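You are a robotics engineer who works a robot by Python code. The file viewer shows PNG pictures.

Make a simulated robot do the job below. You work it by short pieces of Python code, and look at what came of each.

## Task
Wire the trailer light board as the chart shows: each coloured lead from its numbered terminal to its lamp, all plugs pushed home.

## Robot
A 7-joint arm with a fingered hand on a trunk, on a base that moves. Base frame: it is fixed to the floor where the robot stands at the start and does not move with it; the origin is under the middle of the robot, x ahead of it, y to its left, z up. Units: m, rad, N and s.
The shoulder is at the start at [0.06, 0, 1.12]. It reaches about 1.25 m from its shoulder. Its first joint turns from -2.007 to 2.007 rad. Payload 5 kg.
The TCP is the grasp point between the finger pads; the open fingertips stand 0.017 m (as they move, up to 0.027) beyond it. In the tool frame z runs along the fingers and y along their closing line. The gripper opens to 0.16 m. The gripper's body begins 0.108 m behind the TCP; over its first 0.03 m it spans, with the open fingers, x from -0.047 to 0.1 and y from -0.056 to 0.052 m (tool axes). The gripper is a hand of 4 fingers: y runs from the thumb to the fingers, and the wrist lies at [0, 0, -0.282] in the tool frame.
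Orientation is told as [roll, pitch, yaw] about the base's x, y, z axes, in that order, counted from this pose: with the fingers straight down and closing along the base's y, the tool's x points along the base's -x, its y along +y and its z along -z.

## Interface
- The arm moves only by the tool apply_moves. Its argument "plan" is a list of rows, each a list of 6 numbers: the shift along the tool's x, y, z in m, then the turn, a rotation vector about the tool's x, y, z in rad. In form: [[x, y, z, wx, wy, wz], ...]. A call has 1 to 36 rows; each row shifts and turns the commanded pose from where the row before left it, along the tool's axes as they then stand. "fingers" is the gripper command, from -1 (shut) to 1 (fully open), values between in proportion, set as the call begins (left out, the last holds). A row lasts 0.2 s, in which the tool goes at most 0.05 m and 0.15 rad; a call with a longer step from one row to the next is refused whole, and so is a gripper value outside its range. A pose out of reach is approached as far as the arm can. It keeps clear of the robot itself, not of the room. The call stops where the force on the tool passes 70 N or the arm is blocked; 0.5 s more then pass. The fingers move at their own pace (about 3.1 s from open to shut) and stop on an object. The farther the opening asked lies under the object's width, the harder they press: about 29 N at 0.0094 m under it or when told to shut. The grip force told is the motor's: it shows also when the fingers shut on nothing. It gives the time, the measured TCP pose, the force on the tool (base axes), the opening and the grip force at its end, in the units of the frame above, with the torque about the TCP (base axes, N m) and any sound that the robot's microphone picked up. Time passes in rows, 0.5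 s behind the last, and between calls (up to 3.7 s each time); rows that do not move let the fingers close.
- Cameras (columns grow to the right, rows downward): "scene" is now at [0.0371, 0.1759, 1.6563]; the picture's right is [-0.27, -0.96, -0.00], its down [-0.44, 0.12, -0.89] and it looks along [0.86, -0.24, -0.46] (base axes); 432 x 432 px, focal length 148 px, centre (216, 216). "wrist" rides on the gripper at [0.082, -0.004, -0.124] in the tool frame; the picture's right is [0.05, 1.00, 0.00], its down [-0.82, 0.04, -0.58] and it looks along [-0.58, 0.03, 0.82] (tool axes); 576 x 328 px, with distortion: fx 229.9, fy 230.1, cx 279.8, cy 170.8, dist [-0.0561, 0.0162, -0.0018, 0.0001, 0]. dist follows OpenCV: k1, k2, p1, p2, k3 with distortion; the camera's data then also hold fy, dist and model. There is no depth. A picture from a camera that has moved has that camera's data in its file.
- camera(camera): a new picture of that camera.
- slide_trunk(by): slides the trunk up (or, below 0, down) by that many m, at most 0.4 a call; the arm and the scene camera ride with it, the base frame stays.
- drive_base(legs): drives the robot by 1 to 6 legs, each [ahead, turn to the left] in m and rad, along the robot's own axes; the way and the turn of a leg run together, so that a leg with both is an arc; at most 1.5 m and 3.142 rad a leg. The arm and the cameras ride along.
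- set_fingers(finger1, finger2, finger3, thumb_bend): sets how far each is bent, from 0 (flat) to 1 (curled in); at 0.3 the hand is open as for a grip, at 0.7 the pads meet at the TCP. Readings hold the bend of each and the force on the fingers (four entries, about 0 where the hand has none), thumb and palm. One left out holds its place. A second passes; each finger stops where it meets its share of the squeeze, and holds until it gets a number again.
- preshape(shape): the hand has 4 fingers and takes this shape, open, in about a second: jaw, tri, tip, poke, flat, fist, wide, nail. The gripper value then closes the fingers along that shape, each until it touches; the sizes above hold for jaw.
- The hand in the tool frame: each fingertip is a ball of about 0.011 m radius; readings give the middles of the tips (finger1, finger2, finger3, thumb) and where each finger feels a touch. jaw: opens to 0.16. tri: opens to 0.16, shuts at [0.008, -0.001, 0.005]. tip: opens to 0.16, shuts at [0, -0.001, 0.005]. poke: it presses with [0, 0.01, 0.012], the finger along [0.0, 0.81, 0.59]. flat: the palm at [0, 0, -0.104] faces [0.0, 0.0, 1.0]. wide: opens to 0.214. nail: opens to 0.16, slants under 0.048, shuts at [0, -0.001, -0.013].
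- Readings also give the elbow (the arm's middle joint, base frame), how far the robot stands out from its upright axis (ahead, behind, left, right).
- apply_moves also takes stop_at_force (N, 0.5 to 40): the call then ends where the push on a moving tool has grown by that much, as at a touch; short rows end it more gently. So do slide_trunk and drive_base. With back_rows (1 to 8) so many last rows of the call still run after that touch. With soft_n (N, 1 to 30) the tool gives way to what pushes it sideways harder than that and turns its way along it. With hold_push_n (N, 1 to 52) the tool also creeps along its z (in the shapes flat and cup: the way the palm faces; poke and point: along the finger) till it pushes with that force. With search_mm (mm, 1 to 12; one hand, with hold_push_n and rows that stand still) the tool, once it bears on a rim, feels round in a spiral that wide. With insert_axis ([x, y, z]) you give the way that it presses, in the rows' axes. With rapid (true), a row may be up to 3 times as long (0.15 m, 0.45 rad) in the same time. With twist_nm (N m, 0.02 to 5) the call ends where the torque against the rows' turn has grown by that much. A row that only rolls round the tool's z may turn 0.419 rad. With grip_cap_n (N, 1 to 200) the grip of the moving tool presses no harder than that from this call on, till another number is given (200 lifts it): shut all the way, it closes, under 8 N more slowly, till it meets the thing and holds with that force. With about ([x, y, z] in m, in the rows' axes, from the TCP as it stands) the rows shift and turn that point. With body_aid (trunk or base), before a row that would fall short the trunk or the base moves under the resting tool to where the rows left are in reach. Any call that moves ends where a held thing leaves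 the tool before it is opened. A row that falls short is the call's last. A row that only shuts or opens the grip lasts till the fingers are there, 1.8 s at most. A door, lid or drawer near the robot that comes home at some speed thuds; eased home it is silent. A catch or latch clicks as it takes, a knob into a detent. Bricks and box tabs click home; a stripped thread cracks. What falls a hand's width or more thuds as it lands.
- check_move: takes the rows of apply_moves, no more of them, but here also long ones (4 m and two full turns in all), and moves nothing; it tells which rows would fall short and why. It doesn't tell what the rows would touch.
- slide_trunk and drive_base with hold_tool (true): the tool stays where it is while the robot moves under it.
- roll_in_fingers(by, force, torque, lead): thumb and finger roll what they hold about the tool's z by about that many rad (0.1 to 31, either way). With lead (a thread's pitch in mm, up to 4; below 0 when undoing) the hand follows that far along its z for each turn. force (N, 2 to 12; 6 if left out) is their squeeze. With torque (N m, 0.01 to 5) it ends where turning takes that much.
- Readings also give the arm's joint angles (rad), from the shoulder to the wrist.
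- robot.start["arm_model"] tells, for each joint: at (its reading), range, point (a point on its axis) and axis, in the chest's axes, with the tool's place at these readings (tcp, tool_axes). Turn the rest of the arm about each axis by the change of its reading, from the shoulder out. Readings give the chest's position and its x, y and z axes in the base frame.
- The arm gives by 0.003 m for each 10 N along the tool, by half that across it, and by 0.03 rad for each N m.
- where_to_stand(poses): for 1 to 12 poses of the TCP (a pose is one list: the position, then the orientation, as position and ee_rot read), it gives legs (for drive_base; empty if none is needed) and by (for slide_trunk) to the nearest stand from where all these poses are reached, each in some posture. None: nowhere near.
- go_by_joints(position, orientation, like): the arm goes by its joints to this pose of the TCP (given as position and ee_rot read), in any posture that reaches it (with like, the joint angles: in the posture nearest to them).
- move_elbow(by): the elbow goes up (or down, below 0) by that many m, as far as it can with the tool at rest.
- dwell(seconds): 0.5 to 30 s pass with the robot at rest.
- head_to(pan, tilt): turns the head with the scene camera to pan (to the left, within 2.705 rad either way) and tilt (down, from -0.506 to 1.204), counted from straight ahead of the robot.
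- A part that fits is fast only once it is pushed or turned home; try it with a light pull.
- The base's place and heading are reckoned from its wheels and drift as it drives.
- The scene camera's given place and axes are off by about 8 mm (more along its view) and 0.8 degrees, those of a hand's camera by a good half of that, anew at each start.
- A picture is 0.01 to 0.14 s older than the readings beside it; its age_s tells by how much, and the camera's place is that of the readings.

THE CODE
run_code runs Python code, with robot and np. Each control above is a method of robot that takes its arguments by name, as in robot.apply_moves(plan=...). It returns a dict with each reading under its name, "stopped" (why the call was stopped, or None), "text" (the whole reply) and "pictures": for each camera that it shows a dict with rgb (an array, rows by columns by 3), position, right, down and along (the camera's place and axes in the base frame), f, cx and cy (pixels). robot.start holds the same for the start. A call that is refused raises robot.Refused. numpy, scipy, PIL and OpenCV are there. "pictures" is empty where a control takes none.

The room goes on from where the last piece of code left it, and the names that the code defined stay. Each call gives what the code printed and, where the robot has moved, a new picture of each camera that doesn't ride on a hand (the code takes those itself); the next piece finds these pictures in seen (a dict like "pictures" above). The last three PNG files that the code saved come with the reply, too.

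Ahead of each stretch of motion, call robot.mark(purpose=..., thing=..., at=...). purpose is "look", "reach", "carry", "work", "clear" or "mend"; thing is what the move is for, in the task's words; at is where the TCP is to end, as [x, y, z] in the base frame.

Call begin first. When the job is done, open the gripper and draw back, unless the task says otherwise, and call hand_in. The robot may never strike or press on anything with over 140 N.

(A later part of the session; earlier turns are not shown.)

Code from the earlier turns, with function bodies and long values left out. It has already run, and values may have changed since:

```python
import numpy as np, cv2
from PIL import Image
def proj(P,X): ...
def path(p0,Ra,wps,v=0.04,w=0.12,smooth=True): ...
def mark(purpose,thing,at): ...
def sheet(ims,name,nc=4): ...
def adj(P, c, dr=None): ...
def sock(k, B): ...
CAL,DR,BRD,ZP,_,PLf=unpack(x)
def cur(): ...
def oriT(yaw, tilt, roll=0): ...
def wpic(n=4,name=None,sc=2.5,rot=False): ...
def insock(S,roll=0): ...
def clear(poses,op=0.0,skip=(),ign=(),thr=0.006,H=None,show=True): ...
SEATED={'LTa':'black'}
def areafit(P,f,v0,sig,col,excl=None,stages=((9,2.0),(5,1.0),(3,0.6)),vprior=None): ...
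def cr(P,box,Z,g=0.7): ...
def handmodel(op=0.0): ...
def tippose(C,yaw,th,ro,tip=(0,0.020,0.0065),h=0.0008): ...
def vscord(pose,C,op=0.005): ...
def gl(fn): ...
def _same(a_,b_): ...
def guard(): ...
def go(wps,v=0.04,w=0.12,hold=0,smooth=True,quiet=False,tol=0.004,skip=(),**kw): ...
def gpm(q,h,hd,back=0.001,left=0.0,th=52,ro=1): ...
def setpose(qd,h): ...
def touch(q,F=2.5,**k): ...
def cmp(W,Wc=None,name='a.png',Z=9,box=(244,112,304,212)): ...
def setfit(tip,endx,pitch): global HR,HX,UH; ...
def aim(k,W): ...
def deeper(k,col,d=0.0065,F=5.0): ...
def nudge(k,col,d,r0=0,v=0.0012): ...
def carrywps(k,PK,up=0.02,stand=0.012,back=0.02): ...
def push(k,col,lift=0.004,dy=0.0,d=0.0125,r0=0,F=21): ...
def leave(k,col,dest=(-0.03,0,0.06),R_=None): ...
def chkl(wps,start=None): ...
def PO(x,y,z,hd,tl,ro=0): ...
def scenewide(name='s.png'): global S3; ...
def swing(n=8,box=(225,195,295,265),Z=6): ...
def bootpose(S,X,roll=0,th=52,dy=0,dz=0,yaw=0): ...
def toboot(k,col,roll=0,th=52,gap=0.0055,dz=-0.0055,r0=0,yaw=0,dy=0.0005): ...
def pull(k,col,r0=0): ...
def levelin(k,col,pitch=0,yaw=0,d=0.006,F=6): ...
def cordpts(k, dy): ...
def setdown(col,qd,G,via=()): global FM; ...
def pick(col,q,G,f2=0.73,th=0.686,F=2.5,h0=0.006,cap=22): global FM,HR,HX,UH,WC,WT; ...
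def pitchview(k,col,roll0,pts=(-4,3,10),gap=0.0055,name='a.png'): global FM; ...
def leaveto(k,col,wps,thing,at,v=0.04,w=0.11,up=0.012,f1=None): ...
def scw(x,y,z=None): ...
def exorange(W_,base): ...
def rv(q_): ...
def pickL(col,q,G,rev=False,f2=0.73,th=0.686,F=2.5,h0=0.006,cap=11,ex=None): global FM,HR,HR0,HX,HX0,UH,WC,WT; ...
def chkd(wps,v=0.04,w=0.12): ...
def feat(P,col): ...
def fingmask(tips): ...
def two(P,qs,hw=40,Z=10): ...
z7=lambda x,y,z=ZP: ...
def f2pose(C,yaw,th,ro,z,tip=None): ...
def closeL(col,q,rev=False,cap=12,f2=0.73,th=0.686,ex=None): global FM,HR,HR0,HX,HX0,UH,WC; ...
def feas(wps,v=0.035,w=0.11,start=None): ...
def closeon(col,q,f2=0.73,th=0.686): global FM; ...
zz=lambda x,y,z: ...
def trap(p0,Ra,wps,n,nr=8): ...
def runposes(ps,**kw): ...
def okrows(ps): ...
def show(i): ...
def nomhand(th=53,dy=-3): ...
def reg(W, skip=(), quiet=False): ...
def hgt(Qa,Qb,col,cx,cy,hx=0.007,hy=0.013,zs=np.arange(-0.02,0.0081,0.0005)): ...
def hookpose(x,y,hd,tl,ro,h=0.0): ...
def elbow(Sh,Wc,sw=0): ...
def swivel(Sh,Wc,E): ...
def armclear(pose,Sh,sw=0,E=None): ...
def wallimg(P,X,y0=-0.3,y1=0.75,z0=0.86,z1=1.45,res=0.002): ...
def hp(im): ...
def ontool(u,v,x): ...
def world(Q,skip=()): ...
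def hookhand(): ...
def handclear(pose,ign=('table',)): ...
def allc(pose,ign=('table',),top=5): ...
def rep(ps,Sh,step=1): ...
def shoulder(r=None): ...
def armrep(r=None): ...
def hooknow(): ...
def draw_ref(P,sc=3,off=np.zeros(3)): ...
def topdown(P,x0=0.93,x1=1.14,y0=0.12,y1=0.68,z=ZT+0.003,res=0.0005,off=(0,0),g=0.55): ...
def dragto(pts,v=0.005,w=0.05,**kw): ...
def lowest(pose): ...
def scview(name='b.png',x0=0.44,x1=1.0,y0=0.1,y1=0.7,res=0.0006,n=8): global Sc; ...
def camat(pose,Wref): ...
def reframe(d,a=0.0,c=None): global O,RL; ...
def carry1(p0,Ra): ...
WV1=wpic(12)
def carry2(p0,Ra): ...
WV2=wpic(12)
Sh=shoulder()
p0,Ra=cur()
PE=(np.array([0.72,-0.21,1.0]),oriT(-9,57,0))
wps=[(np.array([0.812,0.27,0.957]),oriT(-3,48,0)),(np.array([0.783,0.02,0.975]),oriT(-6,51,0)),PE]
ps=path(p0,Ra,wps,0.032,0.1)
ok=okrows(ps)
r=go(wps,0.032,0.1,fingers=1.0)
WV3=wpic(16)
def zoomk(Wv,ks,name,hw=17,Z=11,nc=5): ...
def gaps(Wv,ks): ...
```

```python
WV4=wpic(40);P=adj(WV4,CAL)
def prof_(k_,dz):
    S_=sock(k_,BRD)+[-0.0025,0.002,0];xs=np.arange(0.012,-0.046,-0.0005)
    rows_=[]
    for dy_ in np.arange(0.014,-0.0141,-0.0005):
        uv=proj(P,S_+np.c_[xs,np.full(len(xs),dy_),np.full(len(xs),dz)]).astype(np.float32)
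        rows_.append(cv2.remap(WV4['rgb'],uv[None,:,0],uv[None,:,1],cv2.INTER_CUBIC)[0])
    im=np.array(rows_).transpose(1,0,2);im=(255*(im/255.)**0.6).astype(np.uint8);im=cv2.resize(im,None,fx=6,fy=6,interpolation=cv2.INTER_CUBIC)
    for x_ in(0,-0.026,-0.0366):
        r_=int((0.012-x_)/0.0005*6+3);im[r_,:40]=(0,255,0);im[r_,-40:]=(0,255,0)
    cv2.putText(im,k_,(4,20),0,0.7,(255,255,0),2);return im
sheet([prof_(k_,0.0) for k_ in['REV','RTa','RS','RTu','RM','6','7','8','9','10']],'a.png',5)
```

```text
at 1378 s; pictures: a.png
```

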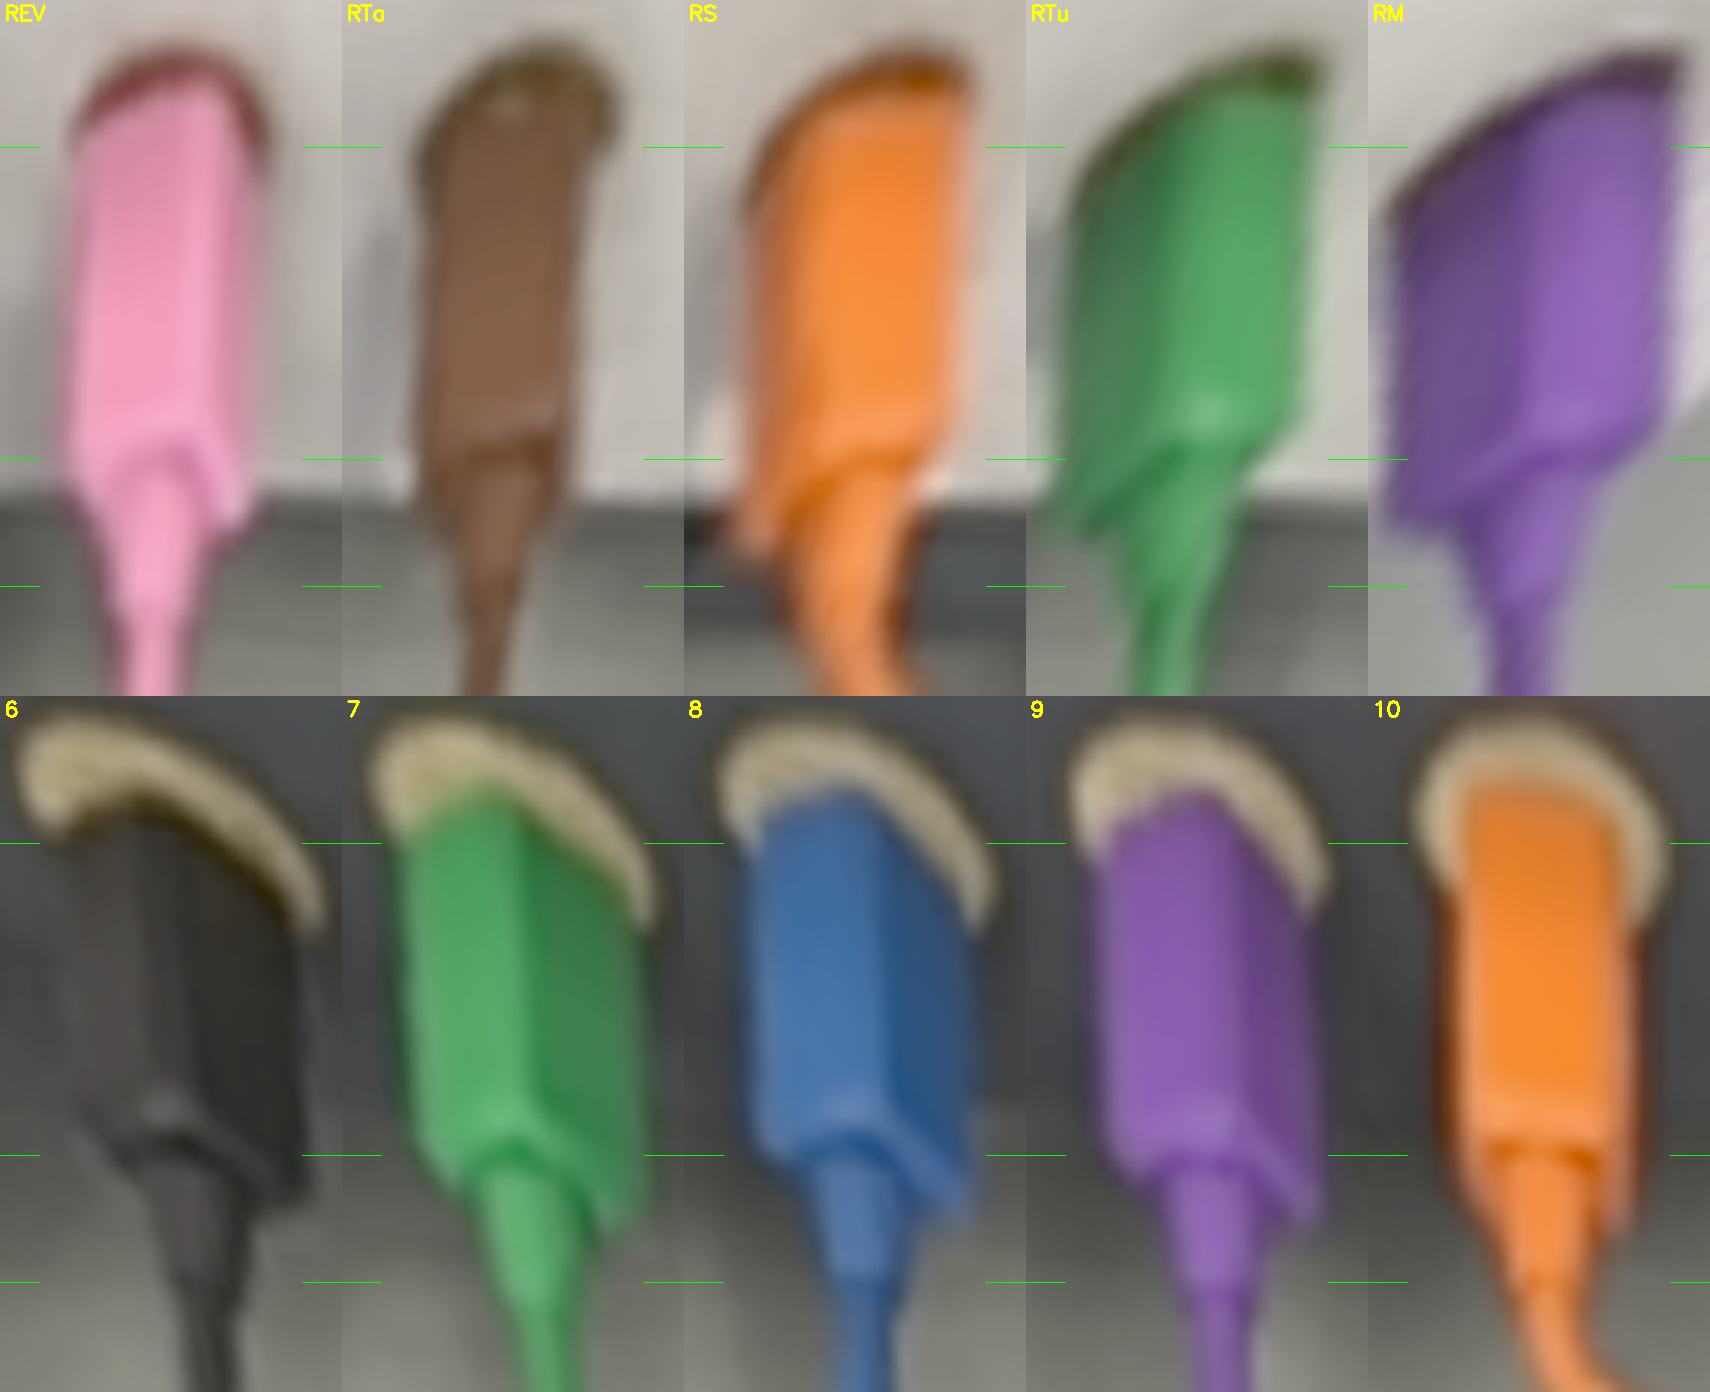

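Request:
hand_in()

```text
Handed in.
```

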